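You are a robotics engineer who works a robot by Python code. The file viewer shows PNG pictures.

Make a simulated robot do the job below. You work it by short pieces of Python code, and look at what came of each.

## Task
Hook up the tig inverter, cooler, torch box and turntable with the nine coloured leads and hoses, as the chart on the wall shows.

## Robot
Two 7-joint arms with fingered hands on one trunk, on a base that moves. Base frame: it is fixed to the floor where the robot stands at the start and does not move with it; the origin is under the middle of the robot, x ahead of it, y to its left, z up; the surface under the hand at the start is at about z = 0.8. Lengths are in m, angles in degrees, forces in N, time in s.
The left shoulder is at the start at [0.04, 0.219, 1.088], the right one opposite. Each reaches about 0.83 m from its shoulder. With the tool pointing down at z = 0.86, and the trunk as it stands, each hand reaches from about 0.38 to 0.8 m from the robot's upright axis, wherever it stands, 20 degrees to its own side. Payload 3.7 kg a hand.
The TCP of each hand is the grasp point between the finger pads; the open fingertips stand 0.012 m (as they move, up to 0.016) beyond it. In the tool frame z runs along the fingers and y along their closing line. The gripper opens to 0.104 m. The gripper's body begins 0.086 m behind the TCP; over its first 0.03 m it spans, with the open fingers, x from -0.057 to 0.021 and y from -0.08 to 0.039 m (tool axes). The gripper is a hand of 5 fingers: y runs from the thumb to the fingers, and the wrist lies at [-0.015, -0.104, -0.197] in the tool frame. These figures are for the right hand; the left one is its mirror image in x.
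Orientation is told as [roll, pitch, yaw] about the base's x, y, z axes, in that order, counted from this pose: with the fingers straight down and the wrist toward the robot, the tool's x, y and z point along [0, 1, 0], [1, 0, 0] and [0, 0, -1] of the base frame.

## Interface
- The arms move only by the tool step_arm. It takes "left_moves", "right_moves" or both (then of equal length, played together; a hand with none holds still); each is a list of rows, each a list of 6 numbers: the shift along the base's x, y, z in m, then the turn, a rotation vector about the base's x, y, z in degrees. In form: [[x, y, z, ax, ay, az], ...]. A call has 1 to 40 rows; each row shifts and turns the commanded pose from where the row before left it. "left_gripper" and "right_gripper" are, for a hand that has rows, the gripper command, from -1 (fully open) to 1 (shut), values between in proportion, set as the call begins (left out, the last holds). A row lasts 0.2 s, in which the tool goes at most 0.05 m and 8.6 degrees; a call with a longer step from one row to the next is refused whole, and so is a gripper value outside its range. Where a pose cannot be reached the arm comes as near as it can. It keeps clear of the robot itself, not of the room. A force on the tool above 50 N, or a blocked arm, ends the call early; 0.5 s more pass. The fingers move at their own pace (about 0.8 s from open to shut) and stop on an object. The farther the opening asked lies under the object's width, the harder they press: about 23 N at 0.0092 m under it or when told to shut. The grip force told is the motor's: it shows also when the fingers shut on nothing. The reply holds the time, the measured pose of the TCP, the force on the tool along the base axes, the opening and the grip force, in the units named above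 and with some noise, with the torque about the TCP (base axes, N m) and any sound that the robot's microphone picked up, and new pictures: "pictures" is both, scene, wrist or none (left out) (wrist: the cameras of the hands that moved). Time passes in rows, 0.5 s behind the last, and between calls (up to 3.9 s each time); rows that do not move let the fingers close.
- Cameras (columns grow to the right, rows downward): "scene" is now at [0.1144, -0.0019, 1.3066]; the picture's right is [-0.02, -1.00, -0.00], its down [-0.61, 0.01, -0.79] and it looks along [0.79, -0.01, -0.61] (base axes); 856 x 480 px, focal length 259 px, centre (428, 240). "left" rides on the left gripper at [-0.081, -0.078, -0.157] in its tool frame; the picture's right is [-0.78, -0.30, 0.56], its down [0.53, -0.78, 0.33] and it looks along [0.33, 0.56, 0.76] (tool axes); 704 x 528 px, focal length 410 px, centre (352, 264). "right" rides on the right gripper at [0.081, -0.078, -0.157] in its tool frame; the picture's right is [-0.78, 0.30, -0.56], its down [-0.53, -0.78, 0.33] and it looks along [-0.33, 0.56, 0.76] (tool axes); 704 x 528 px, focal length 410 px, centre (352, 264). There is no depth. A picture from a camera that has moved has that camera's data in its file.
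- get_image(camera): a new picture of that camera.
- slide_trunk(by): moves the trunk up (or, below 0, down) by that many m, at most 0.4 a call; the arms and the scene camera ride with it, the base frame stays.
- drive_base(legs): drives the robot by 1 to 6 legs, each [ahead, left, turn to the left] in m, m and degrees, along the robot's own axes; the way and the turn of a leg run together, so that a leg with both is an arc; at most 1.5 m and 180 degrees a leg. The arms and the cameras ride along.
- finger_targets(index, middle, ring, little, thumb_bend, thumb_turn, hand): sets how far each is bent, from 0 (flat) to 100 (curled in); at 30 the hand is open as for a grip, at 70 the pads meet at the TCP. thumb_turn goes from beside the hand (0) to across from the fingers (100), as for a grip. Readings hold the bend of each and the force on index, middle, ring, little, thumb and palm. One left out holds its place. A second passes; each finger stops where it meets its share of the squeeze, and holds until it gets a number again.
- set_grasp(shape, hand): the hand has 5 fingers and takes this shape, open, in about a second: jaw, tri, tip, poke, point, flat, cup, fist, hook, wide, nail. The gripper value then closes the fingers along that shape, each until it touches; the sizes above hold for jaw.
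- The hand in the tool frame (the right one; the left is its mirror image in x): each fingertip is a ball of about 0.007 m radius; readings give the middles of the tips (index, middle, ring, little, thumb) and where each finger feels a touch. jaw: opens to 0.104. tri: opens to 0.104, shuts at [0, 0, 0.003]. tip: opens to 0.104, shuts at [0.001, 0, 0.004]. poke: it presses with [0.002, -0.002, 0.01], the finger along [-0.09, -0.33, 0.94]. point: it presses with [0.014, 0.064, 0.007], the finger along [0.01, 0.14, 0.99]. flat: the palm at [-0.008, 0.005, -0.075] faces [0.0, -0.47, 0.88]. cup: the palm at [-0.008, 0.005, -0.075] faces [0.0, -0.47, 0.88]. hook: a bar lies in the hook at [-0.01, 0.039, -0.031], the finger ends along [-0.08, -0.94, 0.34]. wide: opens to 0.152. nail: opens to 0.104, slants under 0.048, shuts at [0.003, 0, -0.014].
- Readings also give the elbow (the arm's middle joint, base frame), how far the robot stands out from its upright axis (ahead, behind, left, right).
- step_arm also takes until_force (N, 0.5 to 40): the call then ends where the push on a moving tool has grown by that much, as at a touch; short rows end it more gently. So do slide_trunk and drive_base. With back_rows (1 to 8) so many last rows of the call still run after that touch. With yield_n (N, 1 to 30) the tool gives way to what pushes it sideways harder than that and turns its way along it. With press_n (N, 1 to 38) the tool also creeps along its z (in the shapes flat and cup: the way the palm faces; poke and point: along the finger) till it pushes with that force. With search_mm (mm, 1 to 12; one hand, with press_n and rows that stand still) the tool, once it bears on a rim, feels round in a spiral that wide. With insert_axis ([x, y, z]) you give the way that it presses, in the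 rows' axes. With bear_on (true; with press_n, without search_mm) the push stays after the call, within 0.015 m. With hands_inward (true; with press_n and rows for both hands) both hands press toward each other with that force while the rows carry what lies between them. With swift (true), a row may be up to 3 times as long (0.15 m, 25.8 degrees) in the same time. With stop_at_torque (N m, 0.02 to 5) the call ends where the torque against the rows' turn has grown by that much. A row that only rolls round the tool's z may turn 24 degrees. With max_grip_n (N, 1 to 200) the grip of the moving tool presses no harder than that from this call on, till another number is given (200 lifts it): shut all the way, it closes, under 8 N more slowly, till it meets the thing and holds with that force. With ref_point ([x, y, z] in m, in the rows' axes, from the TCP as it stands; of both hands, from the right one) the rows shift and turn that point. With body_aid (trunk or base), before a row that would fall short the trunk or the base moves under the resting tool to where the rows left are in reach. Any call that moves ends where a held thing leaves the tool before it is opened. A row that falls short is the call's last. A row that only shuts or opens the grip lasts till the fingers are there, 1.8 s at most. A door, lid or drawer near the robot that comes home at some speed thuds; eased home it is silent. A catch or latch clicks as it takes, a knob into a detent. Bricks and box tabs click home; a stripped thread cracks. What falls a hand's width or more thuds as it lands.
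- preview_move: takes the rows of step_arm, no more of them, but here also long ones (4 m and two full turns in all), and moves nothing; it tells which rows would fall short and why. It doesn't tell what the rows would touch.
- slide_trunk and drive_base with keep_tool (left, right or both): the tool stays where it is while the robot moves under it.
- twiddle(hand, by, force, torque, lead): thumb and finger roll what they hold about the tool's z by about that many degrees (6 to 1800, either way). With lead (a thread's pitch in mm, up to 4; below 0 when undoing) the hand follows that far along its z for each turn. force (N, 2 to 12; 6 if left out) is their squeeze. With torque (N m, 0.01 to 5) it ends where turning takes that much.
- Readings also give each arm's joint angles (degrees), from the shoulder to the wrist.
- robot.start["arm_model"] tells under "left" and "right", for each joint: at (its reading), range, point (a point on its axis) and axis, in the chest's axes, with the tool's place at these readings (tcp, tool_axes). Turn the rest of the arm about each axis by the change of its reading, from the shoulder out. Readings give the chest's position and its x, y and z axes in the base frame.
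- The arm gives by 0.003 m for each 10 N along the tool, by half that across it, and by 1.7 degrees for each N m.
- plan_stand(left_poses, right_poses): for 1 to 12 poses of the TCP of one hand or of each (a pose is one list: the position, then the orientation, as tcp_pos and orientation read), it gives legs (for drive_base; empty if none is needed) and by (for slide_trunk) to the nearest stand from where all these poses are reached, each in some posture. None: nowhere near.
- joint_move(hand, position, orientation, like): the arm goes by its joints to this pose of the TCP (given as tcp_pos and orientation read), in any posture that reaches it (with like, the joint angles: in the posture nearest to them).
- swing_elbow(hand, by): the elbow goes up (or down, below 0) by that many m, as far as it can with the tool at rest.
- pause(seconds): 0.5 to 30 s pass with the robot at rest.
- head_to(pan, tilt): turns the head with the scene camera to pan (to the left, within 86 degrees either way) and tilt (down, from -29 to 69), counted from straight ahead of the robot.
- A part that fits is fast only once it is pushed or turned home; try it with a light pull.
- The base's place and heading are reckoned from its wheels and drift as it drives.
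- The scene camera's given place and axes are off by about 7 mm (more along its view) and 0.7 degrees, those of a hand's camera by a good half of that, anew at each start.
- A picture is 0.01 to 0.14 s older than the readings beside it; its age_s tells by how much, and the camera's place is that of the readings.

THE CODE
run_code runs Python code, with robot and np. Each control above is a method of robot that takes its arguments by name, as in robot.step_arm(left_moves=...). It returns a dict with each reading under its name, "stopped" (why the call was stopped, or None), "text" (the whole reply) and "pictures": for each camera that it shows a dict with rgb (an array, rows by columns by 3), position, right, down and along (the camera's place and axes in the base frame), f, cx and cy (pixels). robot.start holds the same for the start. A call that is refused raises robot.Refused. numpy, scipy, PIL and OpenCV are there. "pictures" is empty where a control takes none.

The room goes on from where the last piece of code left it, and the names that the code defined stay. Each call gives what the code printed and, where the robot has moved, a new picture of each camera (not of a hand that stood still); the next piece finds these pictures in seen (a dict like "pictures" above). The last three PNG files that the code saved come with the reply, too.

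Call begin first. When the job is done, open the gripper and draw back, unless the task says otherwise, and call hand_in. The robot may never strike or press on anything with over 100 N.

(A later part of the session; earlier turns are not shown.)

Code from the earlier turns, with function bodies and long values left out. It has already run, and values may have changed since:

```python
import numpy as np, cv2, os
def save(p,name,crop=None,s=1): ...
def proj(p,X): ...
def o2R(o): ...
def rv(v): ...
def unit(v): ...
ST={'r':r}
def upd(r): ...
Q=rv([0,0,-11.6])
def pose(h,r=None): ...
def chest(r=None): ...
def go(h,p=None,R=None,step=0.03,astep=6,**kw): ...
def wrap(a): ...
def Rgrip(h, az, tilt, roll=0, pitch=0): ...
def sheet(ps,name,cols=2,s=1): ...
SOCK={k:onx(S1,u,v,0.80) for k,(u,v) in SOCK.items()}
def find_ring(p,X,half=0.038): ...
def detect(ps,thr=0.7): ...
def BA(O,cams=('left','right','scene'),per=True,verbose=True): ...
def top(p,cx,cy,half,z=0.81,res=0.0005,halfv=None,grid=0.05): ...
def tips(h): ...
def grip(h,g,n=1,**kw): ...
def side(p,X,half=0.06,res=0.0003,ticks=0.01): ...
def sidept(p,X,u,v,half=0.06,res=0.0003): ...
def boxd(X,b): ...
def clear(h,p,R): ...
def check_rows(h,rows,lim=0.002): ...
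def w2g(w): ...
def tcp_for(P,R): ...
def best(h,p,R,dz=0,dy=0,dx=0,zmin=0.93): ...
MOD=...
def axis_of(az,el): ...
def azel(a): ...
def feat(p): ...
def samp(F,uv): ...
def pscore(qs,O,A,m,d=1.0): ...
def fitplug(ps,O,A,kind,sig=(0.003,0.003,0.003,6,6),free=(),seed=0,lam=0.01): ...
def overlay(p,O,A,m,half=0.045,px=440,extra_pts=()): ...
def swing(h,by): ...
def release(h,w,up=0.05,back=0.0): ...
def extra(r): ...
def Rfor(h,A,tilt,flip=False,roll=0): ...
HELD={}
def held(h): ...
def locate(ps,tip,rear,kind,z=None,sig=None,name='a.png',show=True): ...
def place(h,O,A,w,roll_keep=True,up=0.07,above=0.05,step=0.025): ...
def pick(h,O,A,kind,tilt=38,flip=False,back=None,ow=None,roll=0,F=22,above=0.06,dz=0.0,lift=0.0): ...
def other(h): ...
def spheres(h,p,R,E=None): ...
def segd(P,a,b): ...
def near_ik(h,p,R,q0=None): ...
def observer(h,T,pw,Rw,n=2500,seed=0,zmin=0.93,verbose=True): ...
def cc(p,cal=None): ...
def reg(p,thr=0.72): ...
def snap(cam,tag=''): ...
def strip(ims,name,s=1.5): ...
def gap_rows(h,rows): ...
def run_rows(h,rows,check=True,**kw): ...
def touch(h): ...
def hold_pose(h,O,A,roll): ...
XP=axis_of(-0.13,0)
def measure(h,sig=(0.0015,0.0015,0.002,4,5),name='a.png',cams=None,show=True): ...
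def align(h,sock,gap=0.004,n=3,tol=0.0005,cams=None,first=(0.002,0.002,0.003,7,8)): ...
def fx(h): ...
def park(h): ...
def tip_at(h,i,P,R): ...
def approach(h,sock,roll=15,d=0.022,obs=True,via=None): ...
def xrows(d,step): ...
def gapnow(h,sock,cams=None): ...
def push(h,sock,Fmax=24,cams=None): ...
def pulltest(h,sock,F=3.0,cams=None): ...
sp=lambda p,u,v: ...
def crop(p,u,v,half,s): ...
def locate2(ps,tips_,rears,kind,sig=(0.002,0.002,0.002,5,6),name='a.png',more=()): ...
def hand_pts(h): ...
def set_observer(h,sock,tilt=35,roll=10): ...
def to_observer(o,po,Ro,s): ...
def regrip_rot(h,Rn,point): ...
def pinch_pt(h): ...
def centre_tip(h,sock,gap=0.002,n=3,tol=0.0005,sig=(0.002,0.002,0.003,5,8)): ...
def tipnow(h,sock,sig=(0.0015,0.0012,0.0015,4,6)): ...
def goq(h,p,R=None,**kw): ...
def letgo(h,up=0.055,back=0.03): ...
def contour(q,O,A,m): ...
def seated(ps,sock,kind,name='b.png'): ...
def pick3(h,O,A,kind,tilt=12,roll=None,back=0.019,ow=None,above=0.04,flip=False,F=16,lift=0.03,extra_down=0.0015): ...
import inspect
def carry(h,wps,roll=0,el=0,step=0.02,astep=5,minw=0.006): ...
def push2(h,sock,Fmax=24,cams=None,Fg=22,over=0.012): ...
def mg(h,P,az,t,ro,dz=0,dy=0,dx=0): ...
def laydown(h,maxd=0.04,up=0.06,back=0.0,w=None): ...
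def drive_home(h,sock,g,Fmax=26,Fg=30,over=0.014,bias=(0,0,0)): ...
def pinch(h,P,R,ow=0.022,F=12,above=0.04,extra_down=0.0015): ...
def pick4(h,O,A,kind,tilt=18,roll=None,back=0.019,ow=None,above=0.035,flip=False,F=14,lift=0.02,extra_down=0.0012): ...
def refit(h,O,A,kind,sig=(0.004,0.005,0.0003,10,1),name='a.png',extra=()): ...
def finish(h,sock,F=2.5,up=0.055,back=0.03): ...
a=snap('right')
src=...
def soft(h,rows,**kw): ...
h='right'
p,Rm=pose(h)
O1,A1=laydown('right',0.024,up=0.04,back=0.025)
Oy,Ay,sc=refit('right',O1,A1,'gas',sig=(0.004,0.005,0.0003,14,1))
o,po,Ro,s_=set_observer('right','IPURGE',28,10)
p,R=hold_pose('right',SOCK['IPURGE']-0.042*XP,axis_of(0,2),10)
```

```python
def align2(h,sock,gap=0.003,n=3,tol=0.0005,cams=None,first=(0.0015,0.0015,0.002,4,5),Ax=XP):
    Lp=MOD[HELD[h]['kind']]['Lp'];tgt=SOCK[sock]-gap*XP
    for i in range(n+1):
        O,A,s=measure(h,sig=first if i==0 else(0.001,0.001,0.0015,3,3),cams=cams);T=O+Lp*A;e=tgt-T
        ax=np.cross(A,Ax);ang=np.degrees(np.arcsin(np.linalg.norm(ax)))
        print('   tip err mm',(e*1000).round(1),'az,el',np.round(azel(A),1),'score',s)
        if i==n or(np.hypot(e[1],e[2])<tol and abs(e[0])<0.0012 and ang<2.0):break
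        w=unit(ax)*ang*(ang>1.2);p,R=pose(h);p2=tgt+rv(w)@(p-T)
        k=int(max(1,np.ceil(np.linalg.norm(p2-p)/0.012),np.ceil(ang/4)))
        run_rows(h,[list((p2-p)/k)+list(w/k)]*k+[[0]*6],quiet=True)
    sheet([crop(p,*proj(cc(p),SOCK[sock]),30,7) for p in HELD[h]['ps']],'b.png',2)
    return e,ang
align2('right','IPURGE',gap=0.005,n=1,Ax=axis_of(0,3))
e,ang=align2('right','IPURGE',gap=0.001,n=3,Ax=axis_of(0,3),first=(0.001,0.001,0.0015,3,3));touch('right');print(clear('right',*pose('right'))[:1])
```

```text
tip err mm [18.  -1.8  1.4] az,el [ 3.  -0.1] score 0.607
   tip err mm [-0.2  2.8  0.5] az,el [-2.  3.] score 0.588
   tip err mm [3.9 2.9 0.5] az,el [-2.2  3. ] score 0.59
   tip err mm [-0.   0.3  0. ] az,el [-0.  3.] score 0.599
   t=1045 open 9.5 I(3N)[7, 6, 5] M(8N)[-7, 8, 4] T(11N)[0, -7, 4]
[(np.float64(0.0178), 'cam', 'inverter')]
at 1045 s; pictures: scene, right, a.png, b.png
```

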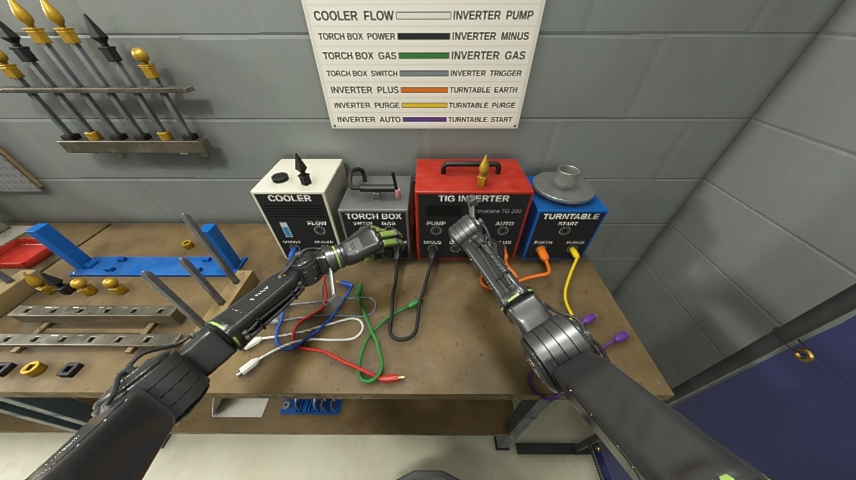

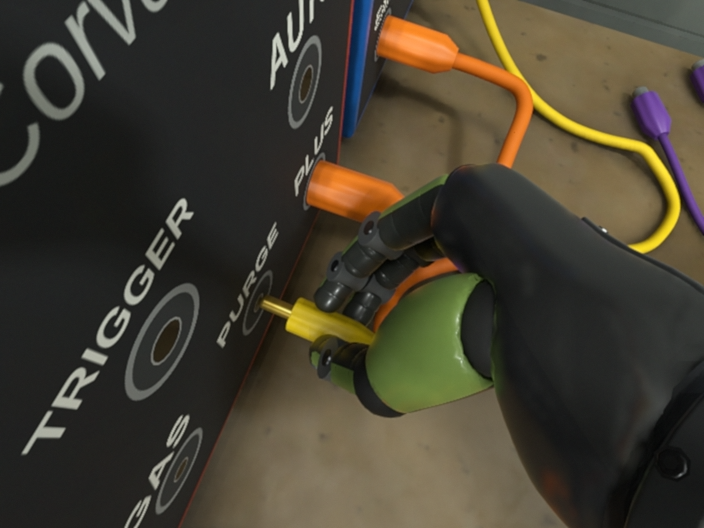

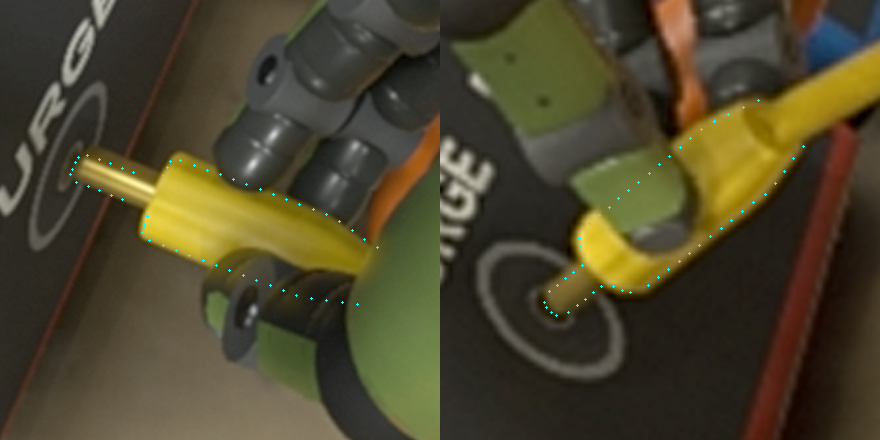

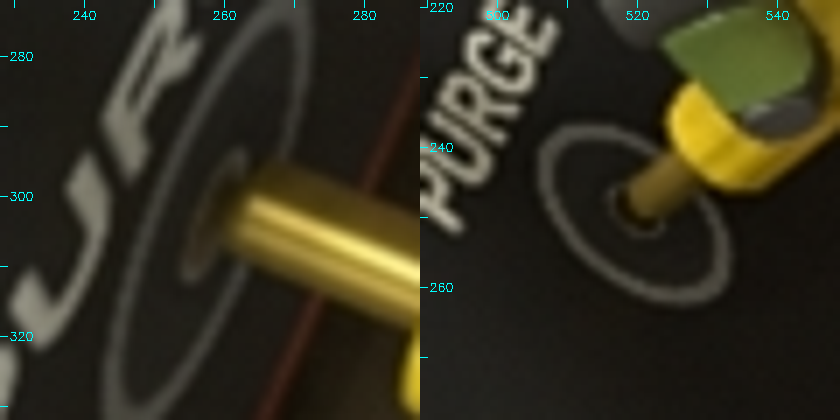

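```python
def gapnow(h,sock,cams=None):
    k=HELD[h]['kind'];O,A=held(h);g=(SOCK[sock]-O)[0];ps=[snap(c) for c in (cams or(h,other(h)))]
    kk=k+'_in' if g<MOD[k]['Lp']*0.7 else k
    if kk!=k: O=np.array([min(O[0],SOCK[sock][0]),*(0.5*(O[1:]+SOCK[sock][1:]))])
    O,A,m,s=fitplug(ps,O,A,kk,sig=(0.003,0.0012,0.0012,4,4),lam=0.006)
    p,R=pose(h);HELD[h].update(O=R.T@(O-p),A=R.T@A,ps=ps);sheet([overlay(x,O,A,m,half=0.04) for x in ps],'a.png',len(ps))
    g=SOCK[sock]-O;print('   face gap mm',(g*1000).round(1),np.round(azel(A),1),'score',s);return g[0]
run_rows('right',[[0.0005,0.0006,0.0,0,0,0],[0]*6],check=False,quiet=True)
r=run_rows('right',xrows(0.009,0.001),until_force=5,check=False);touch('right')
g=gapnow('right','IPURGE')
if g<0.0125:
    p,R=pose('right');O,A=held('right');regrip_rot('right',rv([0,-3,0])@R,O-0.010*A);touch('right');print(clear('right',*pose('right'))[:1],Q.T@ST['r']['right_ft_force'])
    ok=drive_home('right','IPURGE',g,Fmax=17,Fg=20,over=0.005)
```

```text
right pos [ 0.758  -0.0701  0.8649] ori [ 27.    9.8 -90. ] F [-1.3 -0.2  0.3] T [-0.01  0.01 -0.01] open 0.0093 gf 12.2 elb [ 0.38 -0.11  1.05] q [53, -1, -34, 46, -10, -86, 126]
STOPPED: stopped in row 6 (right hand): the force on the tool changed by as much as was asked; the commanded pose now lies on the row's line, as far along as the tool got
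   t=1048 open 9.3 I(4N)[10, 6, 6] M(8N)[-9, 7, 4] T(11N)[-1, -7, 3]
   face gap mm [15.4 -1.2  3.2] [-1.5 -2.3] score 0.567
at 1048 s; pictures: scene, a.png
```

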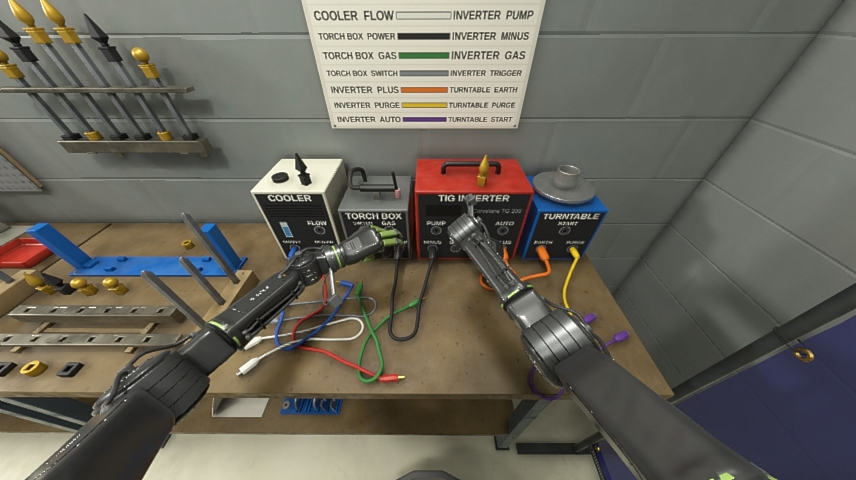

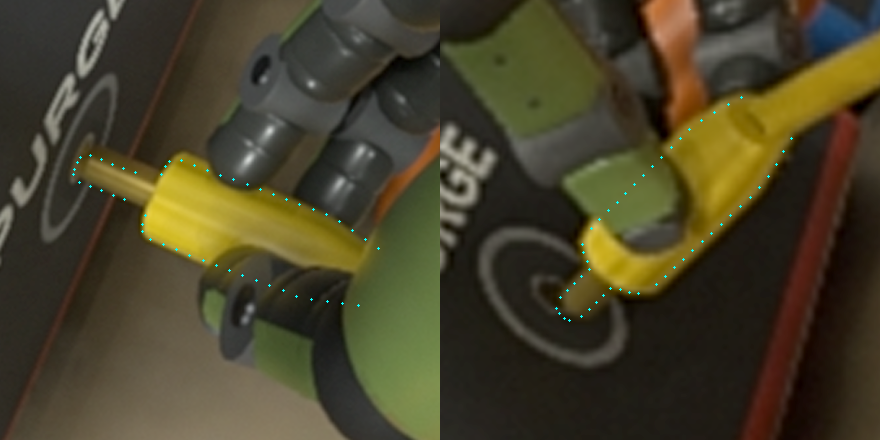

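```python
def enter(h,sock,depth=0.006,n=12,bias=(0,0,0),step=0.0015,tol=0.00045):
    Lp=MOD[HELD[h]['kind']]['Lp'];S=SOCK[sock]+np.array(bias)
    for i in range(n):
        O,A,s=measure(h,sig=(0.001,0.001,0.0012,2.5,2.5));e=S-(O+Lp*A);F=Q.T@ST['r'][h+'_ft_force']
        print('   tip',(e*1000).round(1),np.round(azel(A),1),'F',F.round(1),s)
        if e[0]<-depth:return True
        lat=np.hypot(e[1],e[2])
        if e[0]<-0.0025: d=np.array([0.003,0,0])
        elif F[0]<-2.5 and lat>0.0012: d=np.array([-0.002,e[1],e[2]])
        elif lat>tol*2: d=np.array([max(e[0]-0.001,-0.001),e[1]*0.85,e[2]*0.85])
        elif lat>tol: d=np.array([max(e[0]-0.0003,0.0004),e[1]*0.8,e[2]*0.8])
        else: d=np.array([max(e[0],0)+step,e[1]*0.5,e[2]*0.5])
        if F[0]<-7: print('   force');return False
        run_rows(h,[list(d)+[0,0,0],[0]*6],check=False,quiet=True)
    return False
run_rows('right',xrows(-0.005,0.0025)+[[0]*6],check=False,quiet=True)
align2('right','IPURGE',gap=0.003,n=2,Ax=axis_of(0,0.5))
ent=enter('right','IPURGE',bias=(0,0.0003,0.0003),depth=0.004);touch('right');print(clear('right',*pose('right'))[:1])
```

```text
tip err mm [ 1.6 -0.3  3.7] az,el [-2.  -3.4] score 0.577
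   tip err mm [-0.2 -0.1 -0.6] az,el [0.3 0.4] score 0.593
   tip err mm [ 0.6 -0.4  1.3] az,el [0.3 0.3] score 0.596
   tip [ 3.6 -0.1  1.7] [0.4 0.3] F [ 1.8 -0.9 -0.5] 0.602
   tip [0.4 0.1 0.1] [0.6 0.5] F [0.7 0.2 0.2] 0.583
   tip [-0.8 -0.5 -0.1] [1.2 0.4] F [-0.9 -0.3  0.1] 0.576
   tip [-2.8  0.4 -0.3] [0.6 1.1] F [-0.1 -0.1 -0.4] 0.562
   tip [-4.3 -1.5 -0.3] [3.7 0.7] F [-2.1 -0.7  0.2] 0.539
   t=1052 open 8.9 I(4N)[6, 6, 7] M(9N)[-6, 8, 4] T(11N)[-1, -7, 4]
[(np.float64(0.0262), 'cam', 'inverter')]
at 1052 s; pictures: scene, right, b.png, a.png
```

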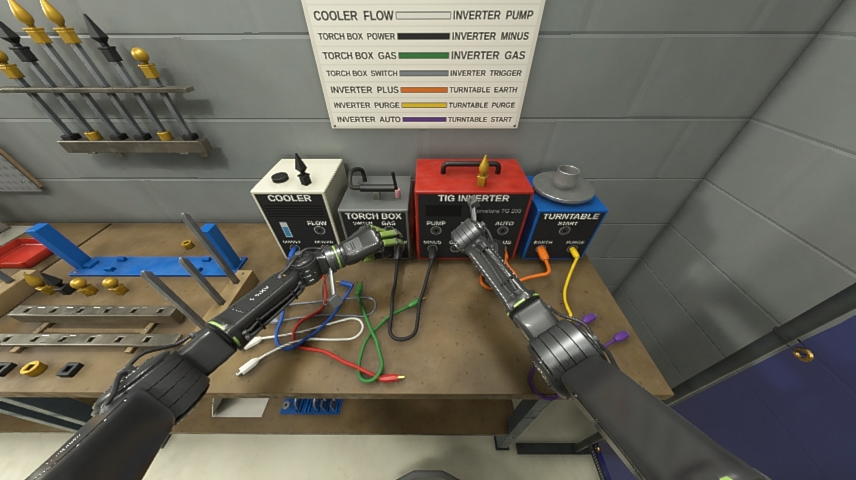

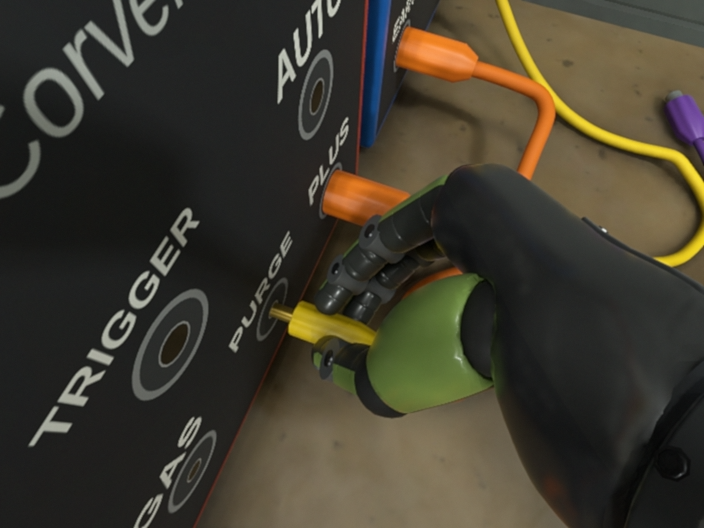

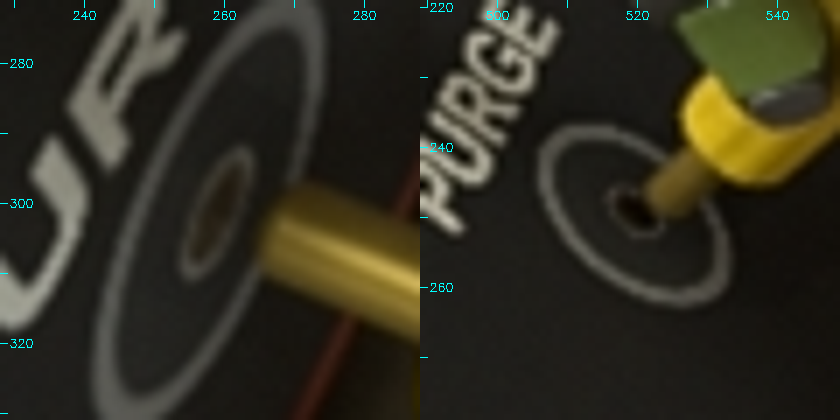

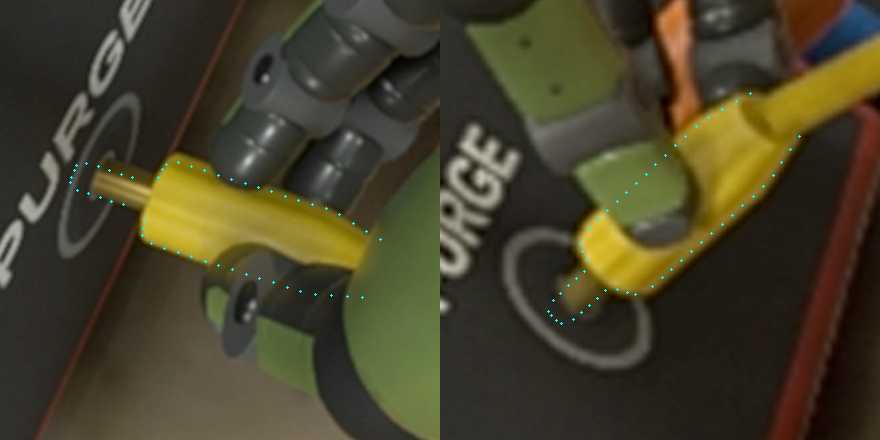

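```python
ok=drive_home('right','IPURGE',0.0117,Fmax=17,Fg=20,over=0.007,bias=(0,0.0005,0))
if ok: finish('right','IPURGE')
```

```text
+4.5 F [-3.2 -0.4 -0.3]   t=1053 open 8.0 I(7N)[7, 5, 6] M(11N)[-8, 8, 4] T(17N)[-2, -8, 3]
   +7.5 F [-6.4 -0.3  0.3]   t=1054 open 8.0 I(7N)[7, 6, 5] M(12N)[-8, 8, 4] T(18N)[-1, -7, 4]
   +10.5 F [-10.   -1.1   1.1]   t=1055 open 7.7 I(7N)[7, 5, 5] M(13N)[-9, 8, 4] T(19N)[-2, -7, 3]
   +13.5 F [-12.8  -0.4   0.2]   t=1055 open 7.9 I(7N)[7, 5, 5] M(13N)[-8, 7, 5] T(19N)[-2, -7, 3]
  >> heard: snap
   +16.5 F [-12.1  -1.2   2.2]   t=1056 open 8.0 I(9N)[6, 5, 5] M(12N)[-8, 8, 4] T(20N)[-2, -7, 3]
   face gap mm [-0.4 -0.7  0. ] [3.2 0.8] score 0.566
   snap True
   pull [ 3.2 -1.6 -2.5]
   IPURGE seated: gap mm [-0.1 -0.2 -0.2] [-0.1 -1.2] 0.738
at 1068 s; pictures: scene, right, a.png, b.png
```

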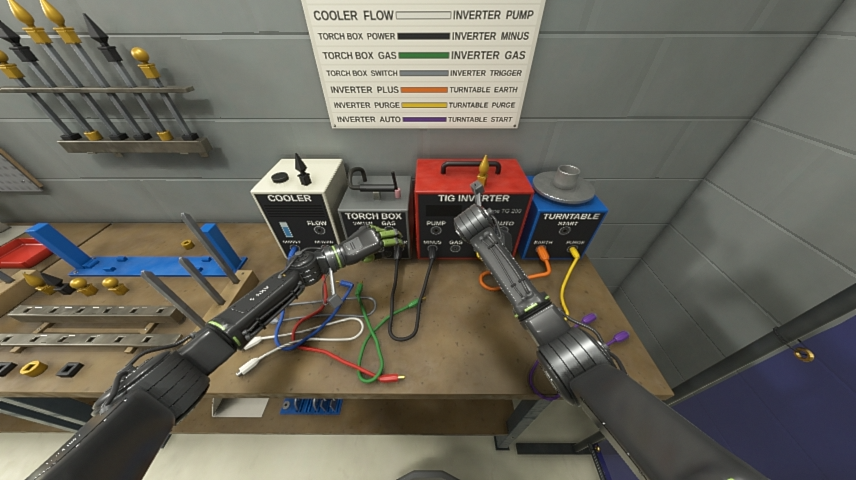

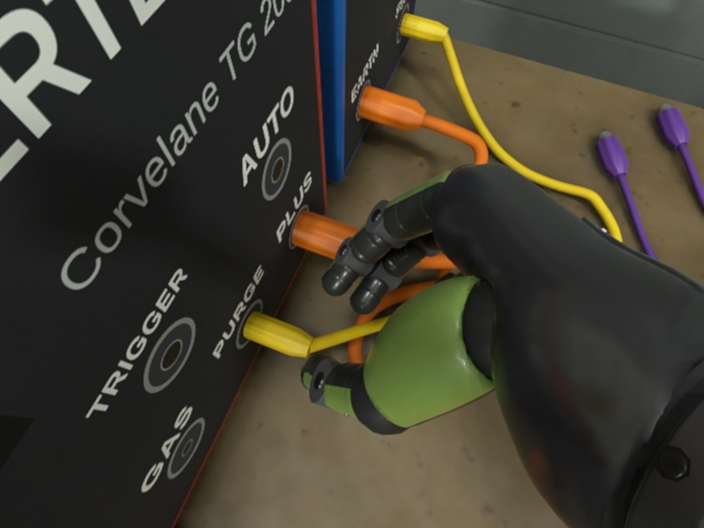

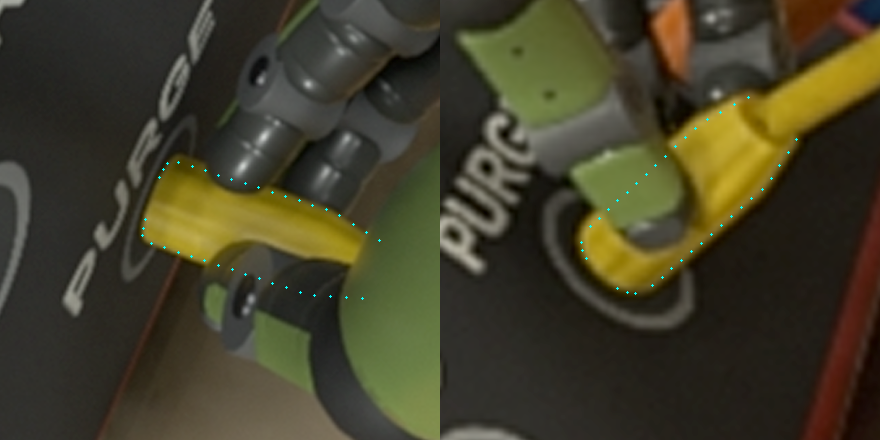

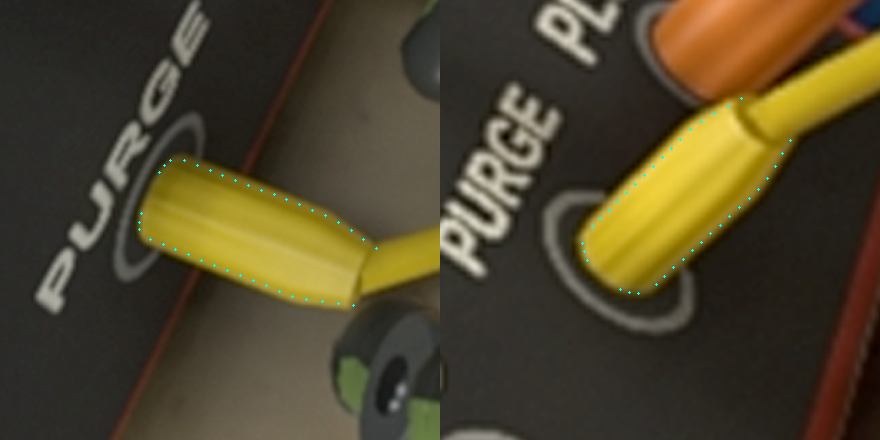

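```python
go('right',(0.64,-0.12,1.02),Rgrip('right',30,28,5),quiet=True);park('right')
go('left',(0.62,0.24,1.04),o2R([15,-36,-50]),quiet=True);park('left')
s=snap('scene');l=snap('left');save(top(s,0.6,0.1,0.55,z=0.805,res=0.0008,halfv=0.24),'a.png');save(top(l,0.62,0.28,0.2,z=0.806,res=0.0004,halfv=0.16),'b.png')
```

```text
at 1077 s; pictures: scene, right, left, a.png, b.png
```

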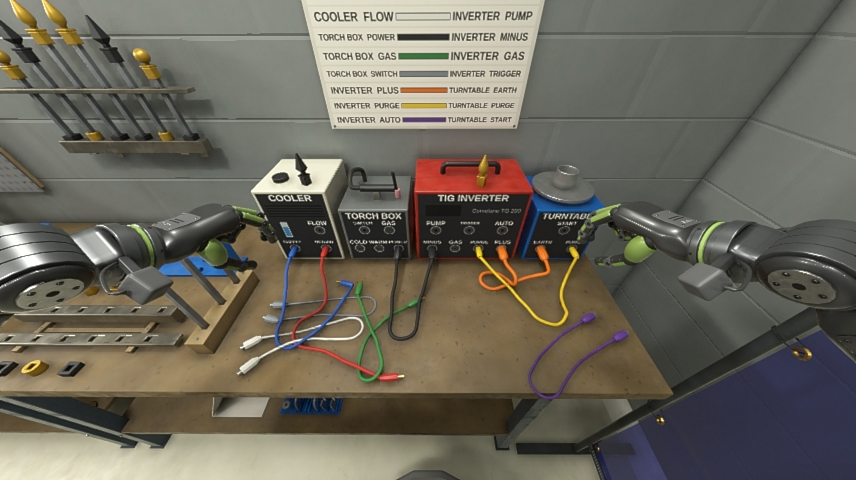

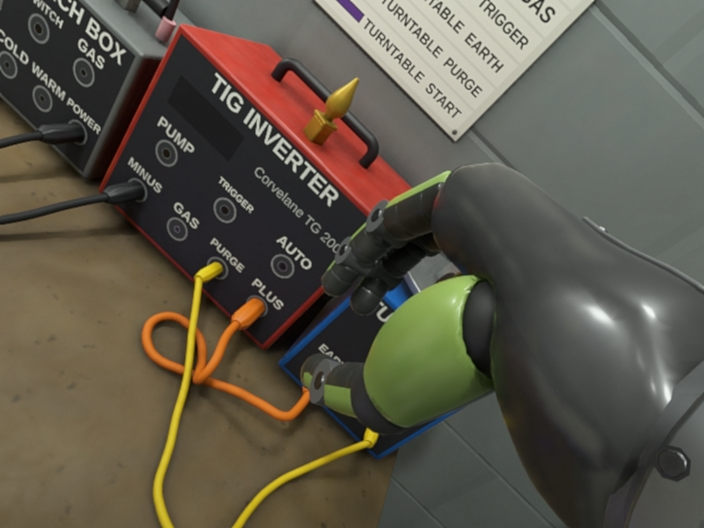

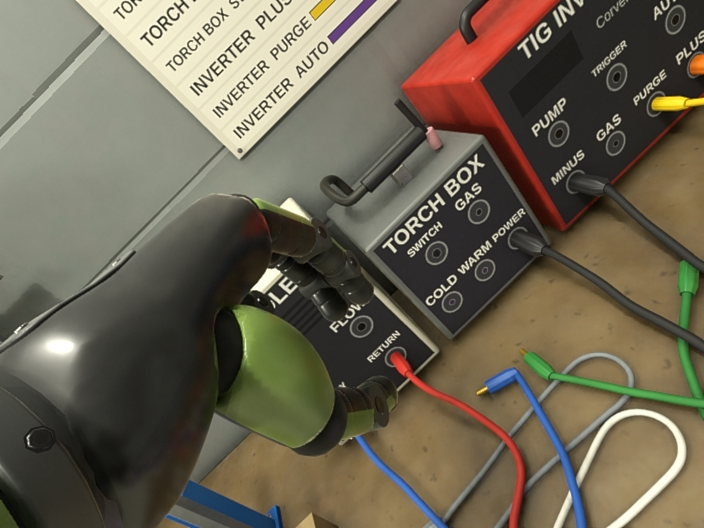

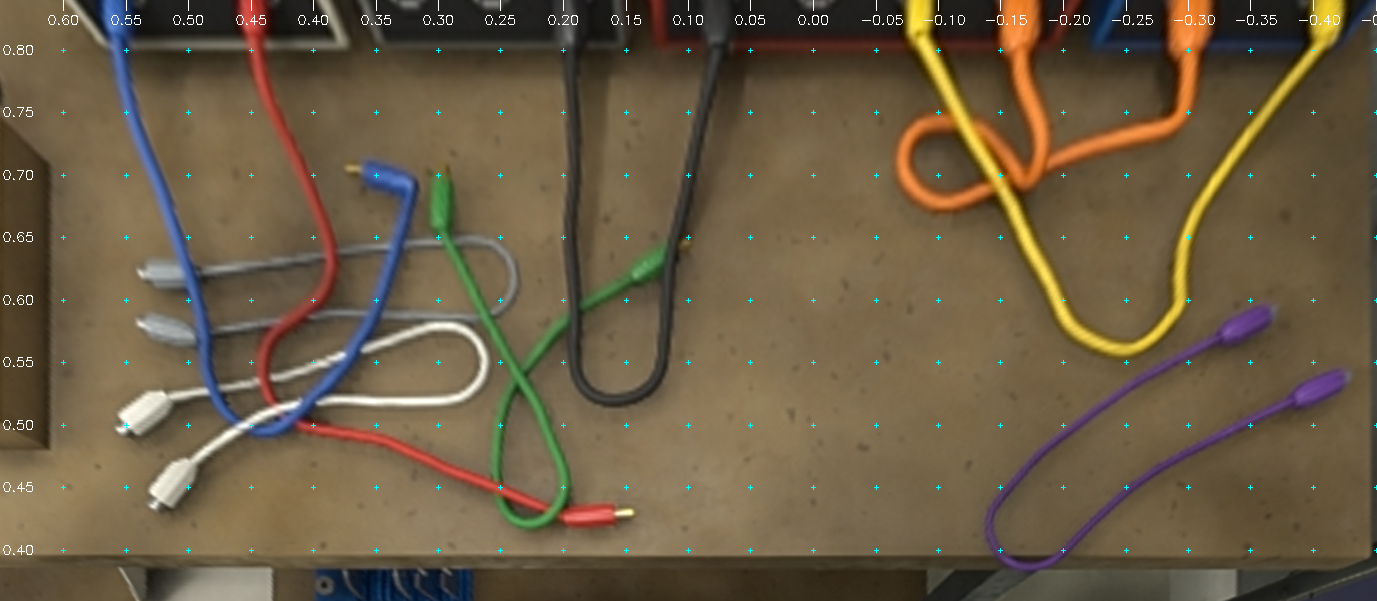

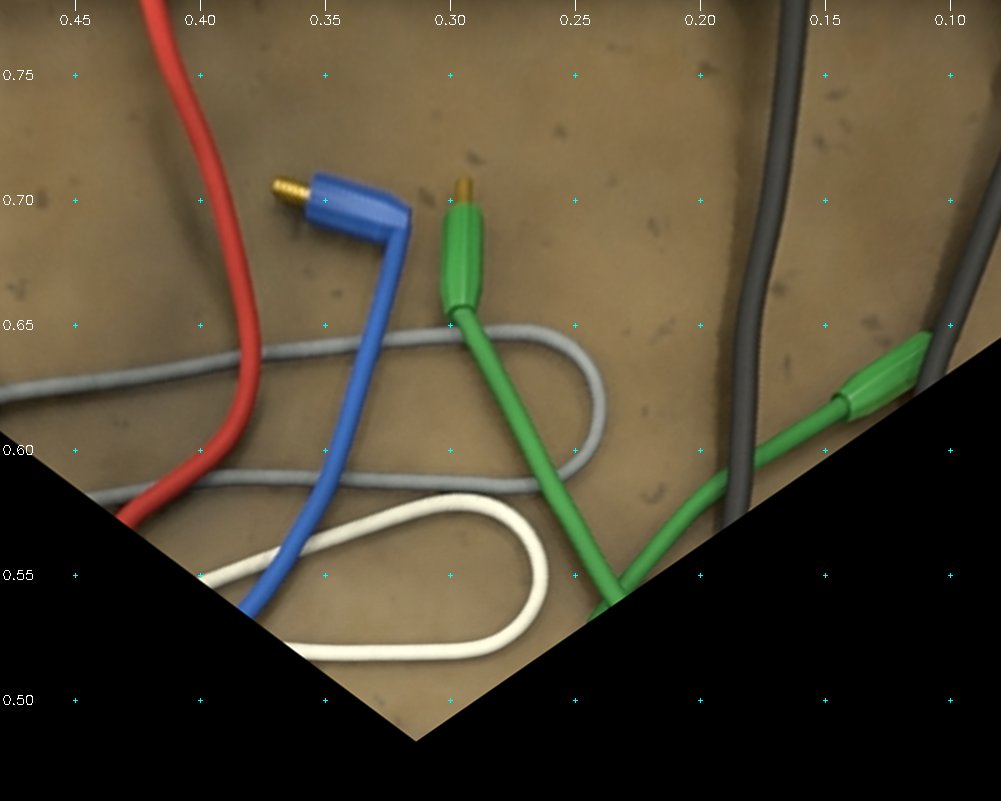

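```python
print('flip',[mg('left',(0.70,0.335,0.808),az,t,-3) for az,t in((-105,0),(-105,10),(-150,0),(-180,0),(-180,-10),(-190,0))])
print('lay g1',[mg('left',(0.66,0.025,0.812),az,t,ro) for az,t,ro in((0,10,10),(0,20,10),(0,30,10),(-10,10,10),(0,10,20))], 'low',[mg('left',(0.66,0.025,0.812),az,t,ro,-0.05) for az,t,ro in((0,10,10),(0,20,10),(0,30,10),(-10,10,10),(0,10,20))])
go('left',(0.62,0.36,0.98),Rgrip('left',-100,5),g=w2g(0.025),quiet=True)
go('left',(0.665,0.375,0.885),Rgrip('left',-105,5))
a=snap('left');save(top(a,0.69,0.32,0.09,z=0.808,res=0.0003,halfv=0.07),'b.png')
Ob,Ab,sc=refit('left',(0.705,0.354,0),axis_of(75,0),'hose',sig=(0.003,0.003,0.0003,6,1))
```

```text
flip [62, 59, 29, -99, -99, -99]
lay g1 [-99, -99, -1, -99, -99] low [-99, 0, 4, -5, 4]
left pos [0.6645 0.376  0.8863] ori [ -5.1  -0.1 -15.2] F [-0.3 -0.2 -0.3] T [-0.02 -0.04  0.  ] open 0.024 gf 0.1 elb [0.33 0.54 1.22] q [91, 50, -119, 80, 86, -25, 23]
   plug [0.6999 0.3561 0.808 ] [73.5  0.1] 0.687
at 1080 s; pictures: scene, left, b.png, a.png
```

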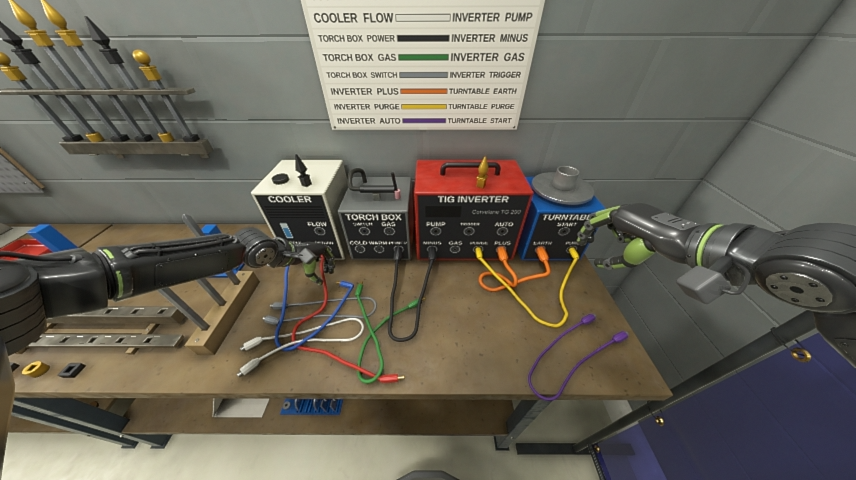

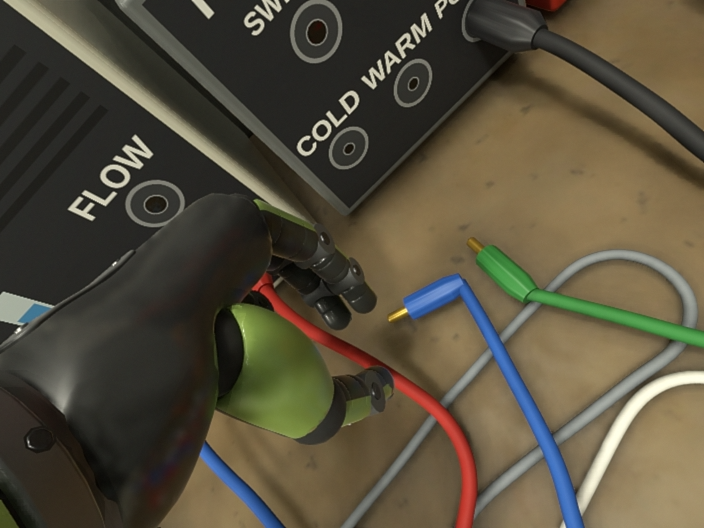

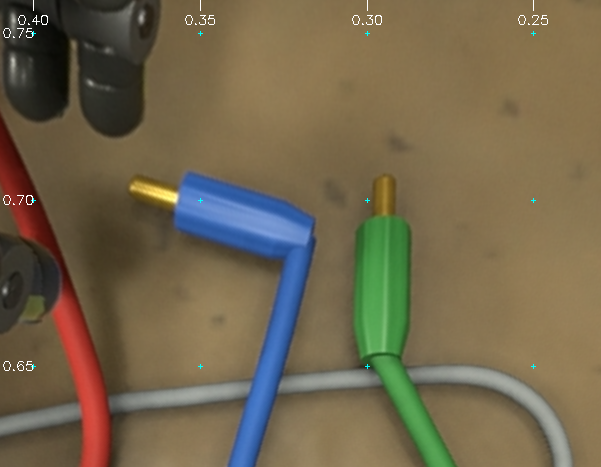

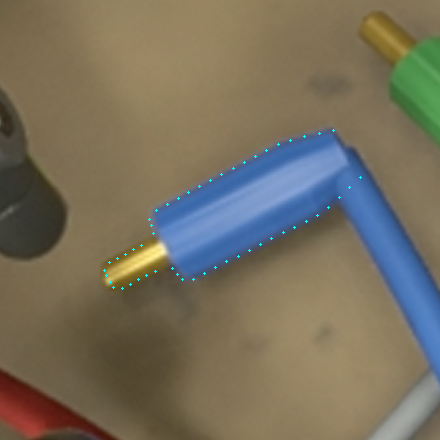

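```python
print([mg('left',(0.69,0.352,0.812),az,0,0) for az in (-160,-165,-170,-175)],[mg('left',(0.69,0.352,0.812),az,-8,0) for az in (-160,-165,-170,-175)],[mg('left',(0.69,0.352,0.808),az,20,-6) for az in (10,20,30)])
pick4('left',Ob,Ab,'hose',tilt=0,flip=True,back=0.016,F=10,lift=0.008)
def turn_to(h,O,az,step=0.012,astep=5):
    Oc,Ac=held(h);p,R=pose(h);R2=rv([0,0,wrap(az-azel(Ac)[0])])@R;go(h,np.asarray(O)-R2@HELD[h]['O'],R2,step=step,astep=astep,quiet=True);touch(h)
turn_to('left',(0.708,0.358,0.826),16)
O1,A1=laydown('left',0.028,up=0.06)
go('left',(0.64,0.32,0.92),Rgrip('left',-80,10),quiet=True)
go('left',(0.64,0.305,0.875),Rgrip('left',0,20),g=w2g(0.024))
Og,Ag,sc=refit('left',(0.693,0.295,0),axis_of(0,0),'gas',sig=(0.003,0.003,0.0003,6,1))
a=snap('left');save(top(a,0.69,0.32,0.09,z=0.808,res=0.0003,halfv=0.07),'b.png')
```

```text
[18, -99, -99, -99] [41, 36, 29, 19] [22, 21, -99]
   roll -2 down [-0.2 -0.3  2.9] touched True  half [ 0.3 -0.9  1.6] Fz 2.8 open 0.022
   shut [1.3 0.7 0.8] F [-1.3  0.4  4.2]   t=1090 open 9.8 I(4N)[-10, 6, 4] M(4N)[8, 5, 4] T(12N)[0, -13, 6]
   t=1091 open 9.7 I(5N)[-8, 7, 4] M(4N)[9, 5, 3] T(9N)[1, -9, 2]
   t=1092 open 10.1 I(5N)[-9, 6, 4] M(5N)[9, 4, 5] T(10N)[1, -10, 4]
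   t=1095 open 10.2 I(5N)[-9, 6, 4] M(5N)[9, 5, 4] T(10N)[1, -10, 3]
  >> left hand out of reach, approached as far as the arm can: row 2 (row 2: the arm is stretched; short by 0.004 m and 0.0 degrees)
   laid at [0.706 0.358 0.821] [17.  0.] touched False
left pos [0.6401 0.3031 0.8757] ori [-19.9   0.   90.1] F [-0.5  0.3  0. ] T [-0.01 -0.03  0.  ] open 0.0247 gf 0.0 elb [0.4  0.43 1.14] q [73, 26, -97, 83, 43, -100, 158]
   plug [0.6909 0.2948 0.8077] [-2.1 -0.2] 0.642
at 1105 s; pictures: scene, left, a.png, b.png
```

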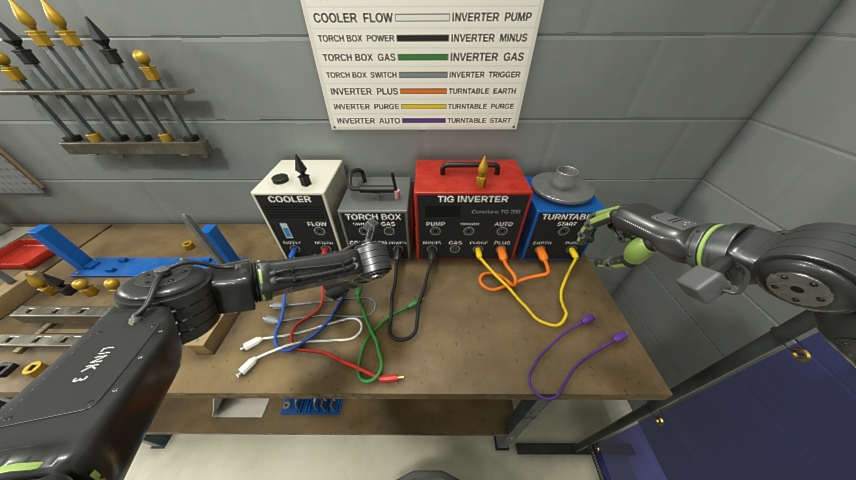

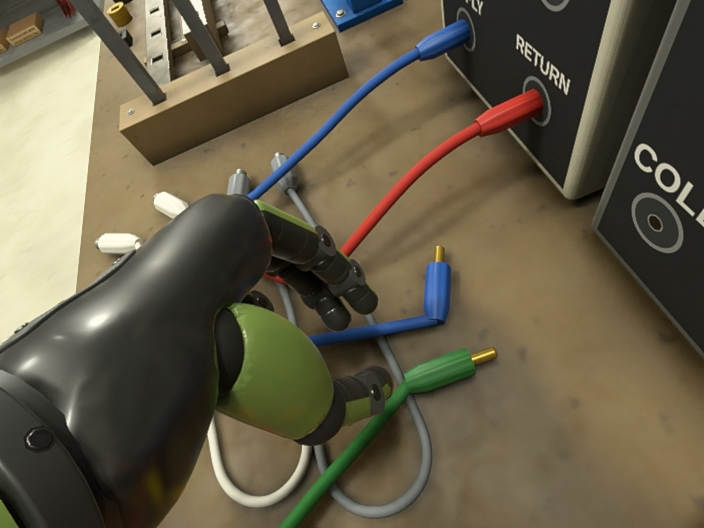

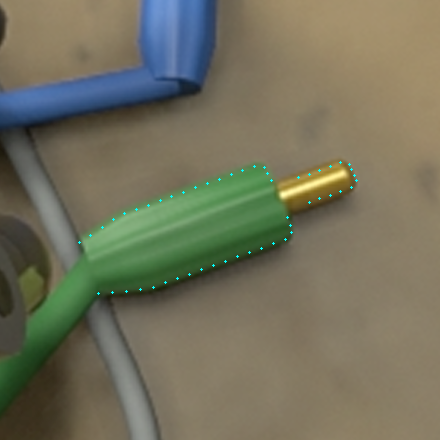

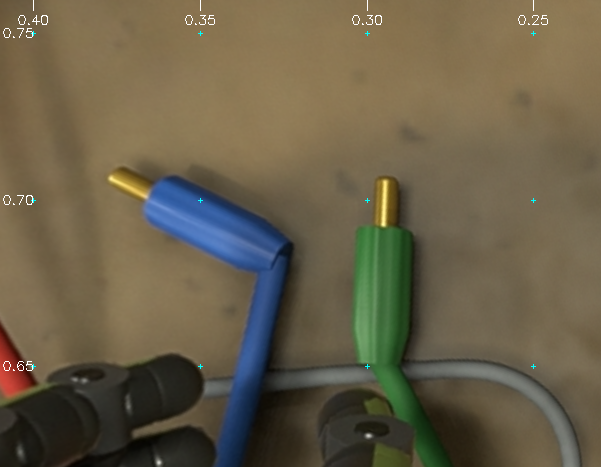

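```python
MOD['ggas']=dict(MOD['hose'],rp=0.0031,Lp=0.0155);MOD['ggas_in']=dict(MOD['ggas'],nopin=1)
upd(robot.slide_trunk(by=-0.04,keep_tool='both'));print(chest()[0])
pick4('left',Og+[0,-0.0005,0],Ag,'ggas',tilt=19,back=0.017,ow=0.021,F=13,lift=0.02)
carry('left',[(0.68,0.27,0.88,-10,3),(0.66,0.18,0.91,-20,5),(0.66,0.09,0.90,-20,8)],roll=10,step=0.012)
s=snap('scene');save(top(s,0.6,0.2,0.35,z=0.805,res=0.0007,halfv=0.24),'a.png')
```

```text
[0.0794 0.0882 1.1878]
   roll -7 down [0.6 0.7 4.5] touched True  half [0.5 0.5 3.8] Fz 4.5 open 0.0201
   shut [0.7 1.  3.7] F [-0.   0.5  3.3]   t=1115 open 10.6 I(5N)[-8, 7, 6] M(9N)[9, 7, 6] T(12N)[0, -9, 3]
   t=1116 open 10.8 I(3N)[-7, 7, 6] M(5N)[8, 7, 3] T(8N)[1, -8, 4]
   t=1117 open 10.8 I(3N)[-7, 8, 6] M(5N)[8, 7, 2] T(8N)[0, -8, 4]
  at [0.68 0.27 0.88] -10 F [-0.   0.6 -0.5]   t=1119 open 10.8 I(3N)[-8, 7, 6] M(5N)[8, 7, 3] T(8N)[0, -8, 4]
  at [0.66 0.18 0.91] -20 F [ 0.  -0.2  0.5]   t=1121 open 10.5 I(3N)[-8, 7, 7] M(6N)[9, 7, 3] T(8N)[0, -8, 4]
  at [0.66 0.09 0.9 ] -20 F [-0.5 -0.5  0.2]   t=1123 open 10.5 I(3N)[-8, 7, 6] M(6N)[9, 7, 2] T(8N)[0, -8, 4]
at 1123 s; pictures: scene, left, a.png
```

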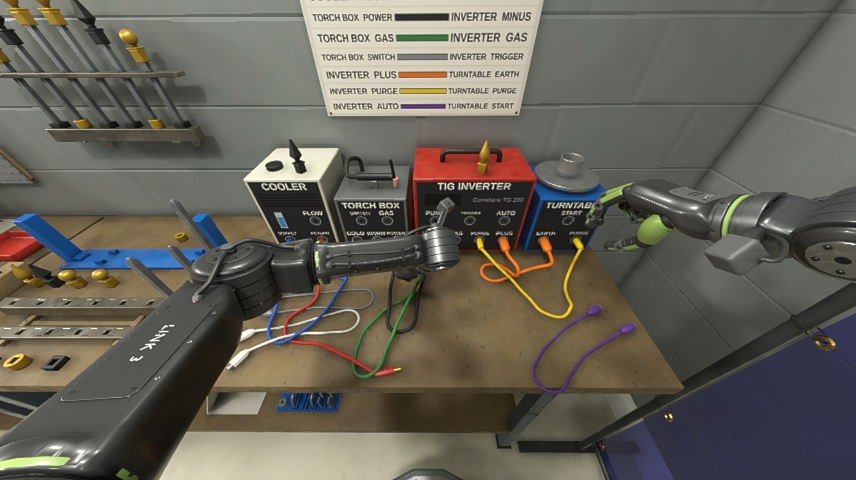

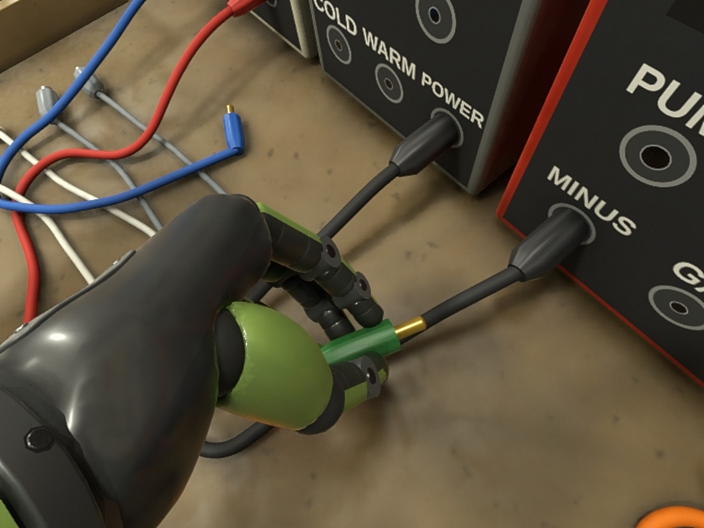

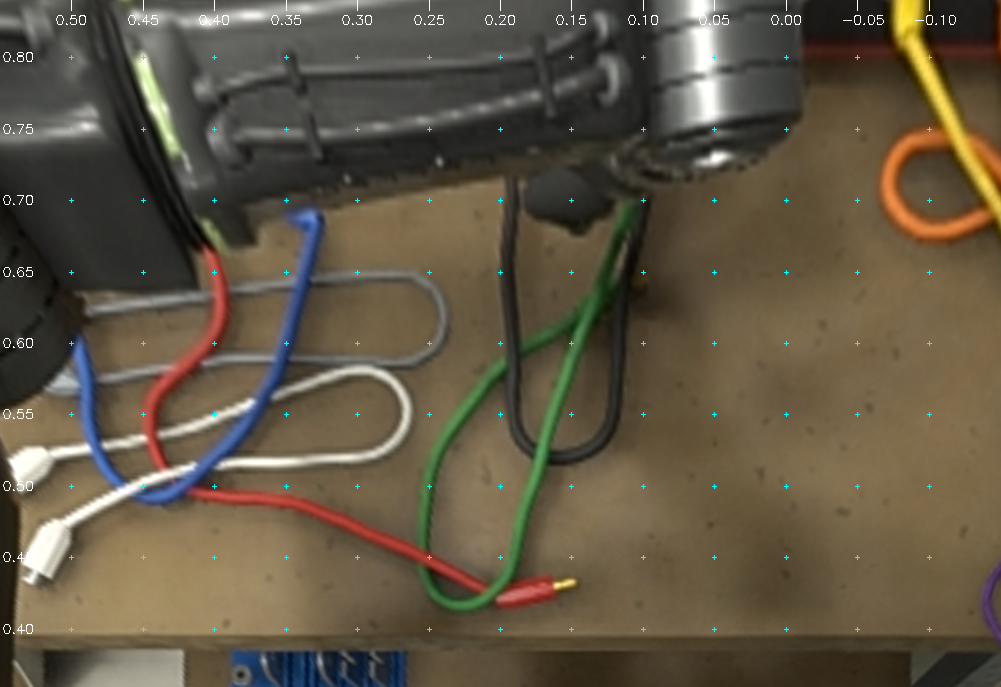

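```python
O,A,s=measure('left',cams=('left',),sig=(0.002,0.002,0.001,5,3),name='b.png');print(HELD['left']['A'])
for P,az,el,ro in (((0.69,0.04,0.815),0,6,18),((0.69,0.04,0.815),5,8,22),((0.69,0.03,0.815),0,8,22),((0.67,0.03,0.815),5,8,22),((0.65,0.02,0.815),5,8,22)):
    p,R=hold_pose('left',P,axis_of(az,el),ro);print(P,az,el,ro,round(near_ik('left',p,R)[0]),'R pick',mg('right',np.array(P)-[0.02,0,0.007],az,22,-7),mg('right',np.array(P)-[0.02,0,0.007],az-10,22,-7))
```

```text
[-0.9471 -0.0297  0.3196]
(0.69, 0.04, 0.815) 0 6 18 11 R pick 11 -99
(0.69, 0.04, 0.815) 5 8 22 11 R pick 15 6
(0.69, 0.03, 0.815) 0 8 22 12 R pick 13 1
(0.67, 0.03, 0.815) 5 8 22 11 R pick 12 10
(0.65, 0.02, 0.815) 5 8 22 10 R pick 9 7
at 1123 s; pictures: b.png
```

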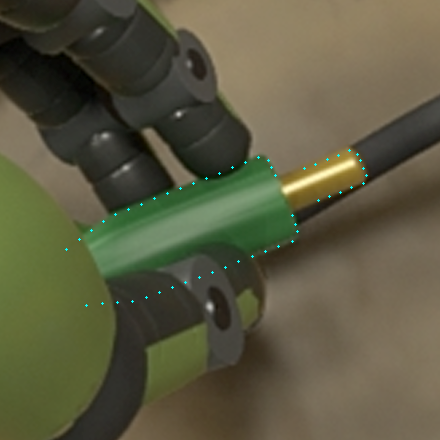

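```python
carry('left',[(0.66,0.035,0.875,-5,8),(0.675,0.028,0.835,6,8)],roll=22,step=0.012)
O1,A1=laydown('left',0.028,up=0.06,w=0.024)
go('left',(0.62,0.2,1.0),Rgrip('left',-40,28),quiet=True);go('left',(0.60,0.30,1.06),o2R([15,-36,-50]),quiet=True)
go('right',(0.60,-0.08,1.0),Rgrip('right',40,25),g=w2g(0.024),quiet=True)
go('right',(0.62,0.015,0.875),Rgrip('right',12,22))
Og,Ag,sc=refit('right',O1,A1,'ggas',sig=(0.005,0.007,0.0003,16,1))
a=snap('right');save(top(a,0.66,0.04,0.1,z=0.808,res=0.0003,halfv=0.08),'b.png')
```

```text
at [0.66  0.035 0.875] -5 F [-0.7  0.9 -0.3]   t=1125 open 11.2 I(3N)[-6, 6, 6] M(6N)[9, 7, 3] T(8N)[1, -8, 4]
  at [0.675 0.028 0.835] 6 F [-0.2  1.2 -0.7]   t=1126 open 11.3 I(2N)[-8, 6, 6] M(6N)[7, 7, 3] T(8N)[1, -8, 3]
   laid at [0.676 0.029 0.815] [6. 8.] touched True
right pos [0.6206 0.0161 0.8746] ori [ 22.3  -0.2 -78.6] F [ 0.7  0.1 -0.4] T [ 0.   -0.02 -0.01] open 0.0259 gf 0.0 elb [ 0.39 -0.17  1.03] q [60, 11, -75, 86, 20, -115, 145]
   plug [0.6578 0.0109 0.8079] [-45.1  -0.2] 0.53
at 1142 s; pictures: scene, right, left, a.png, b.png
```

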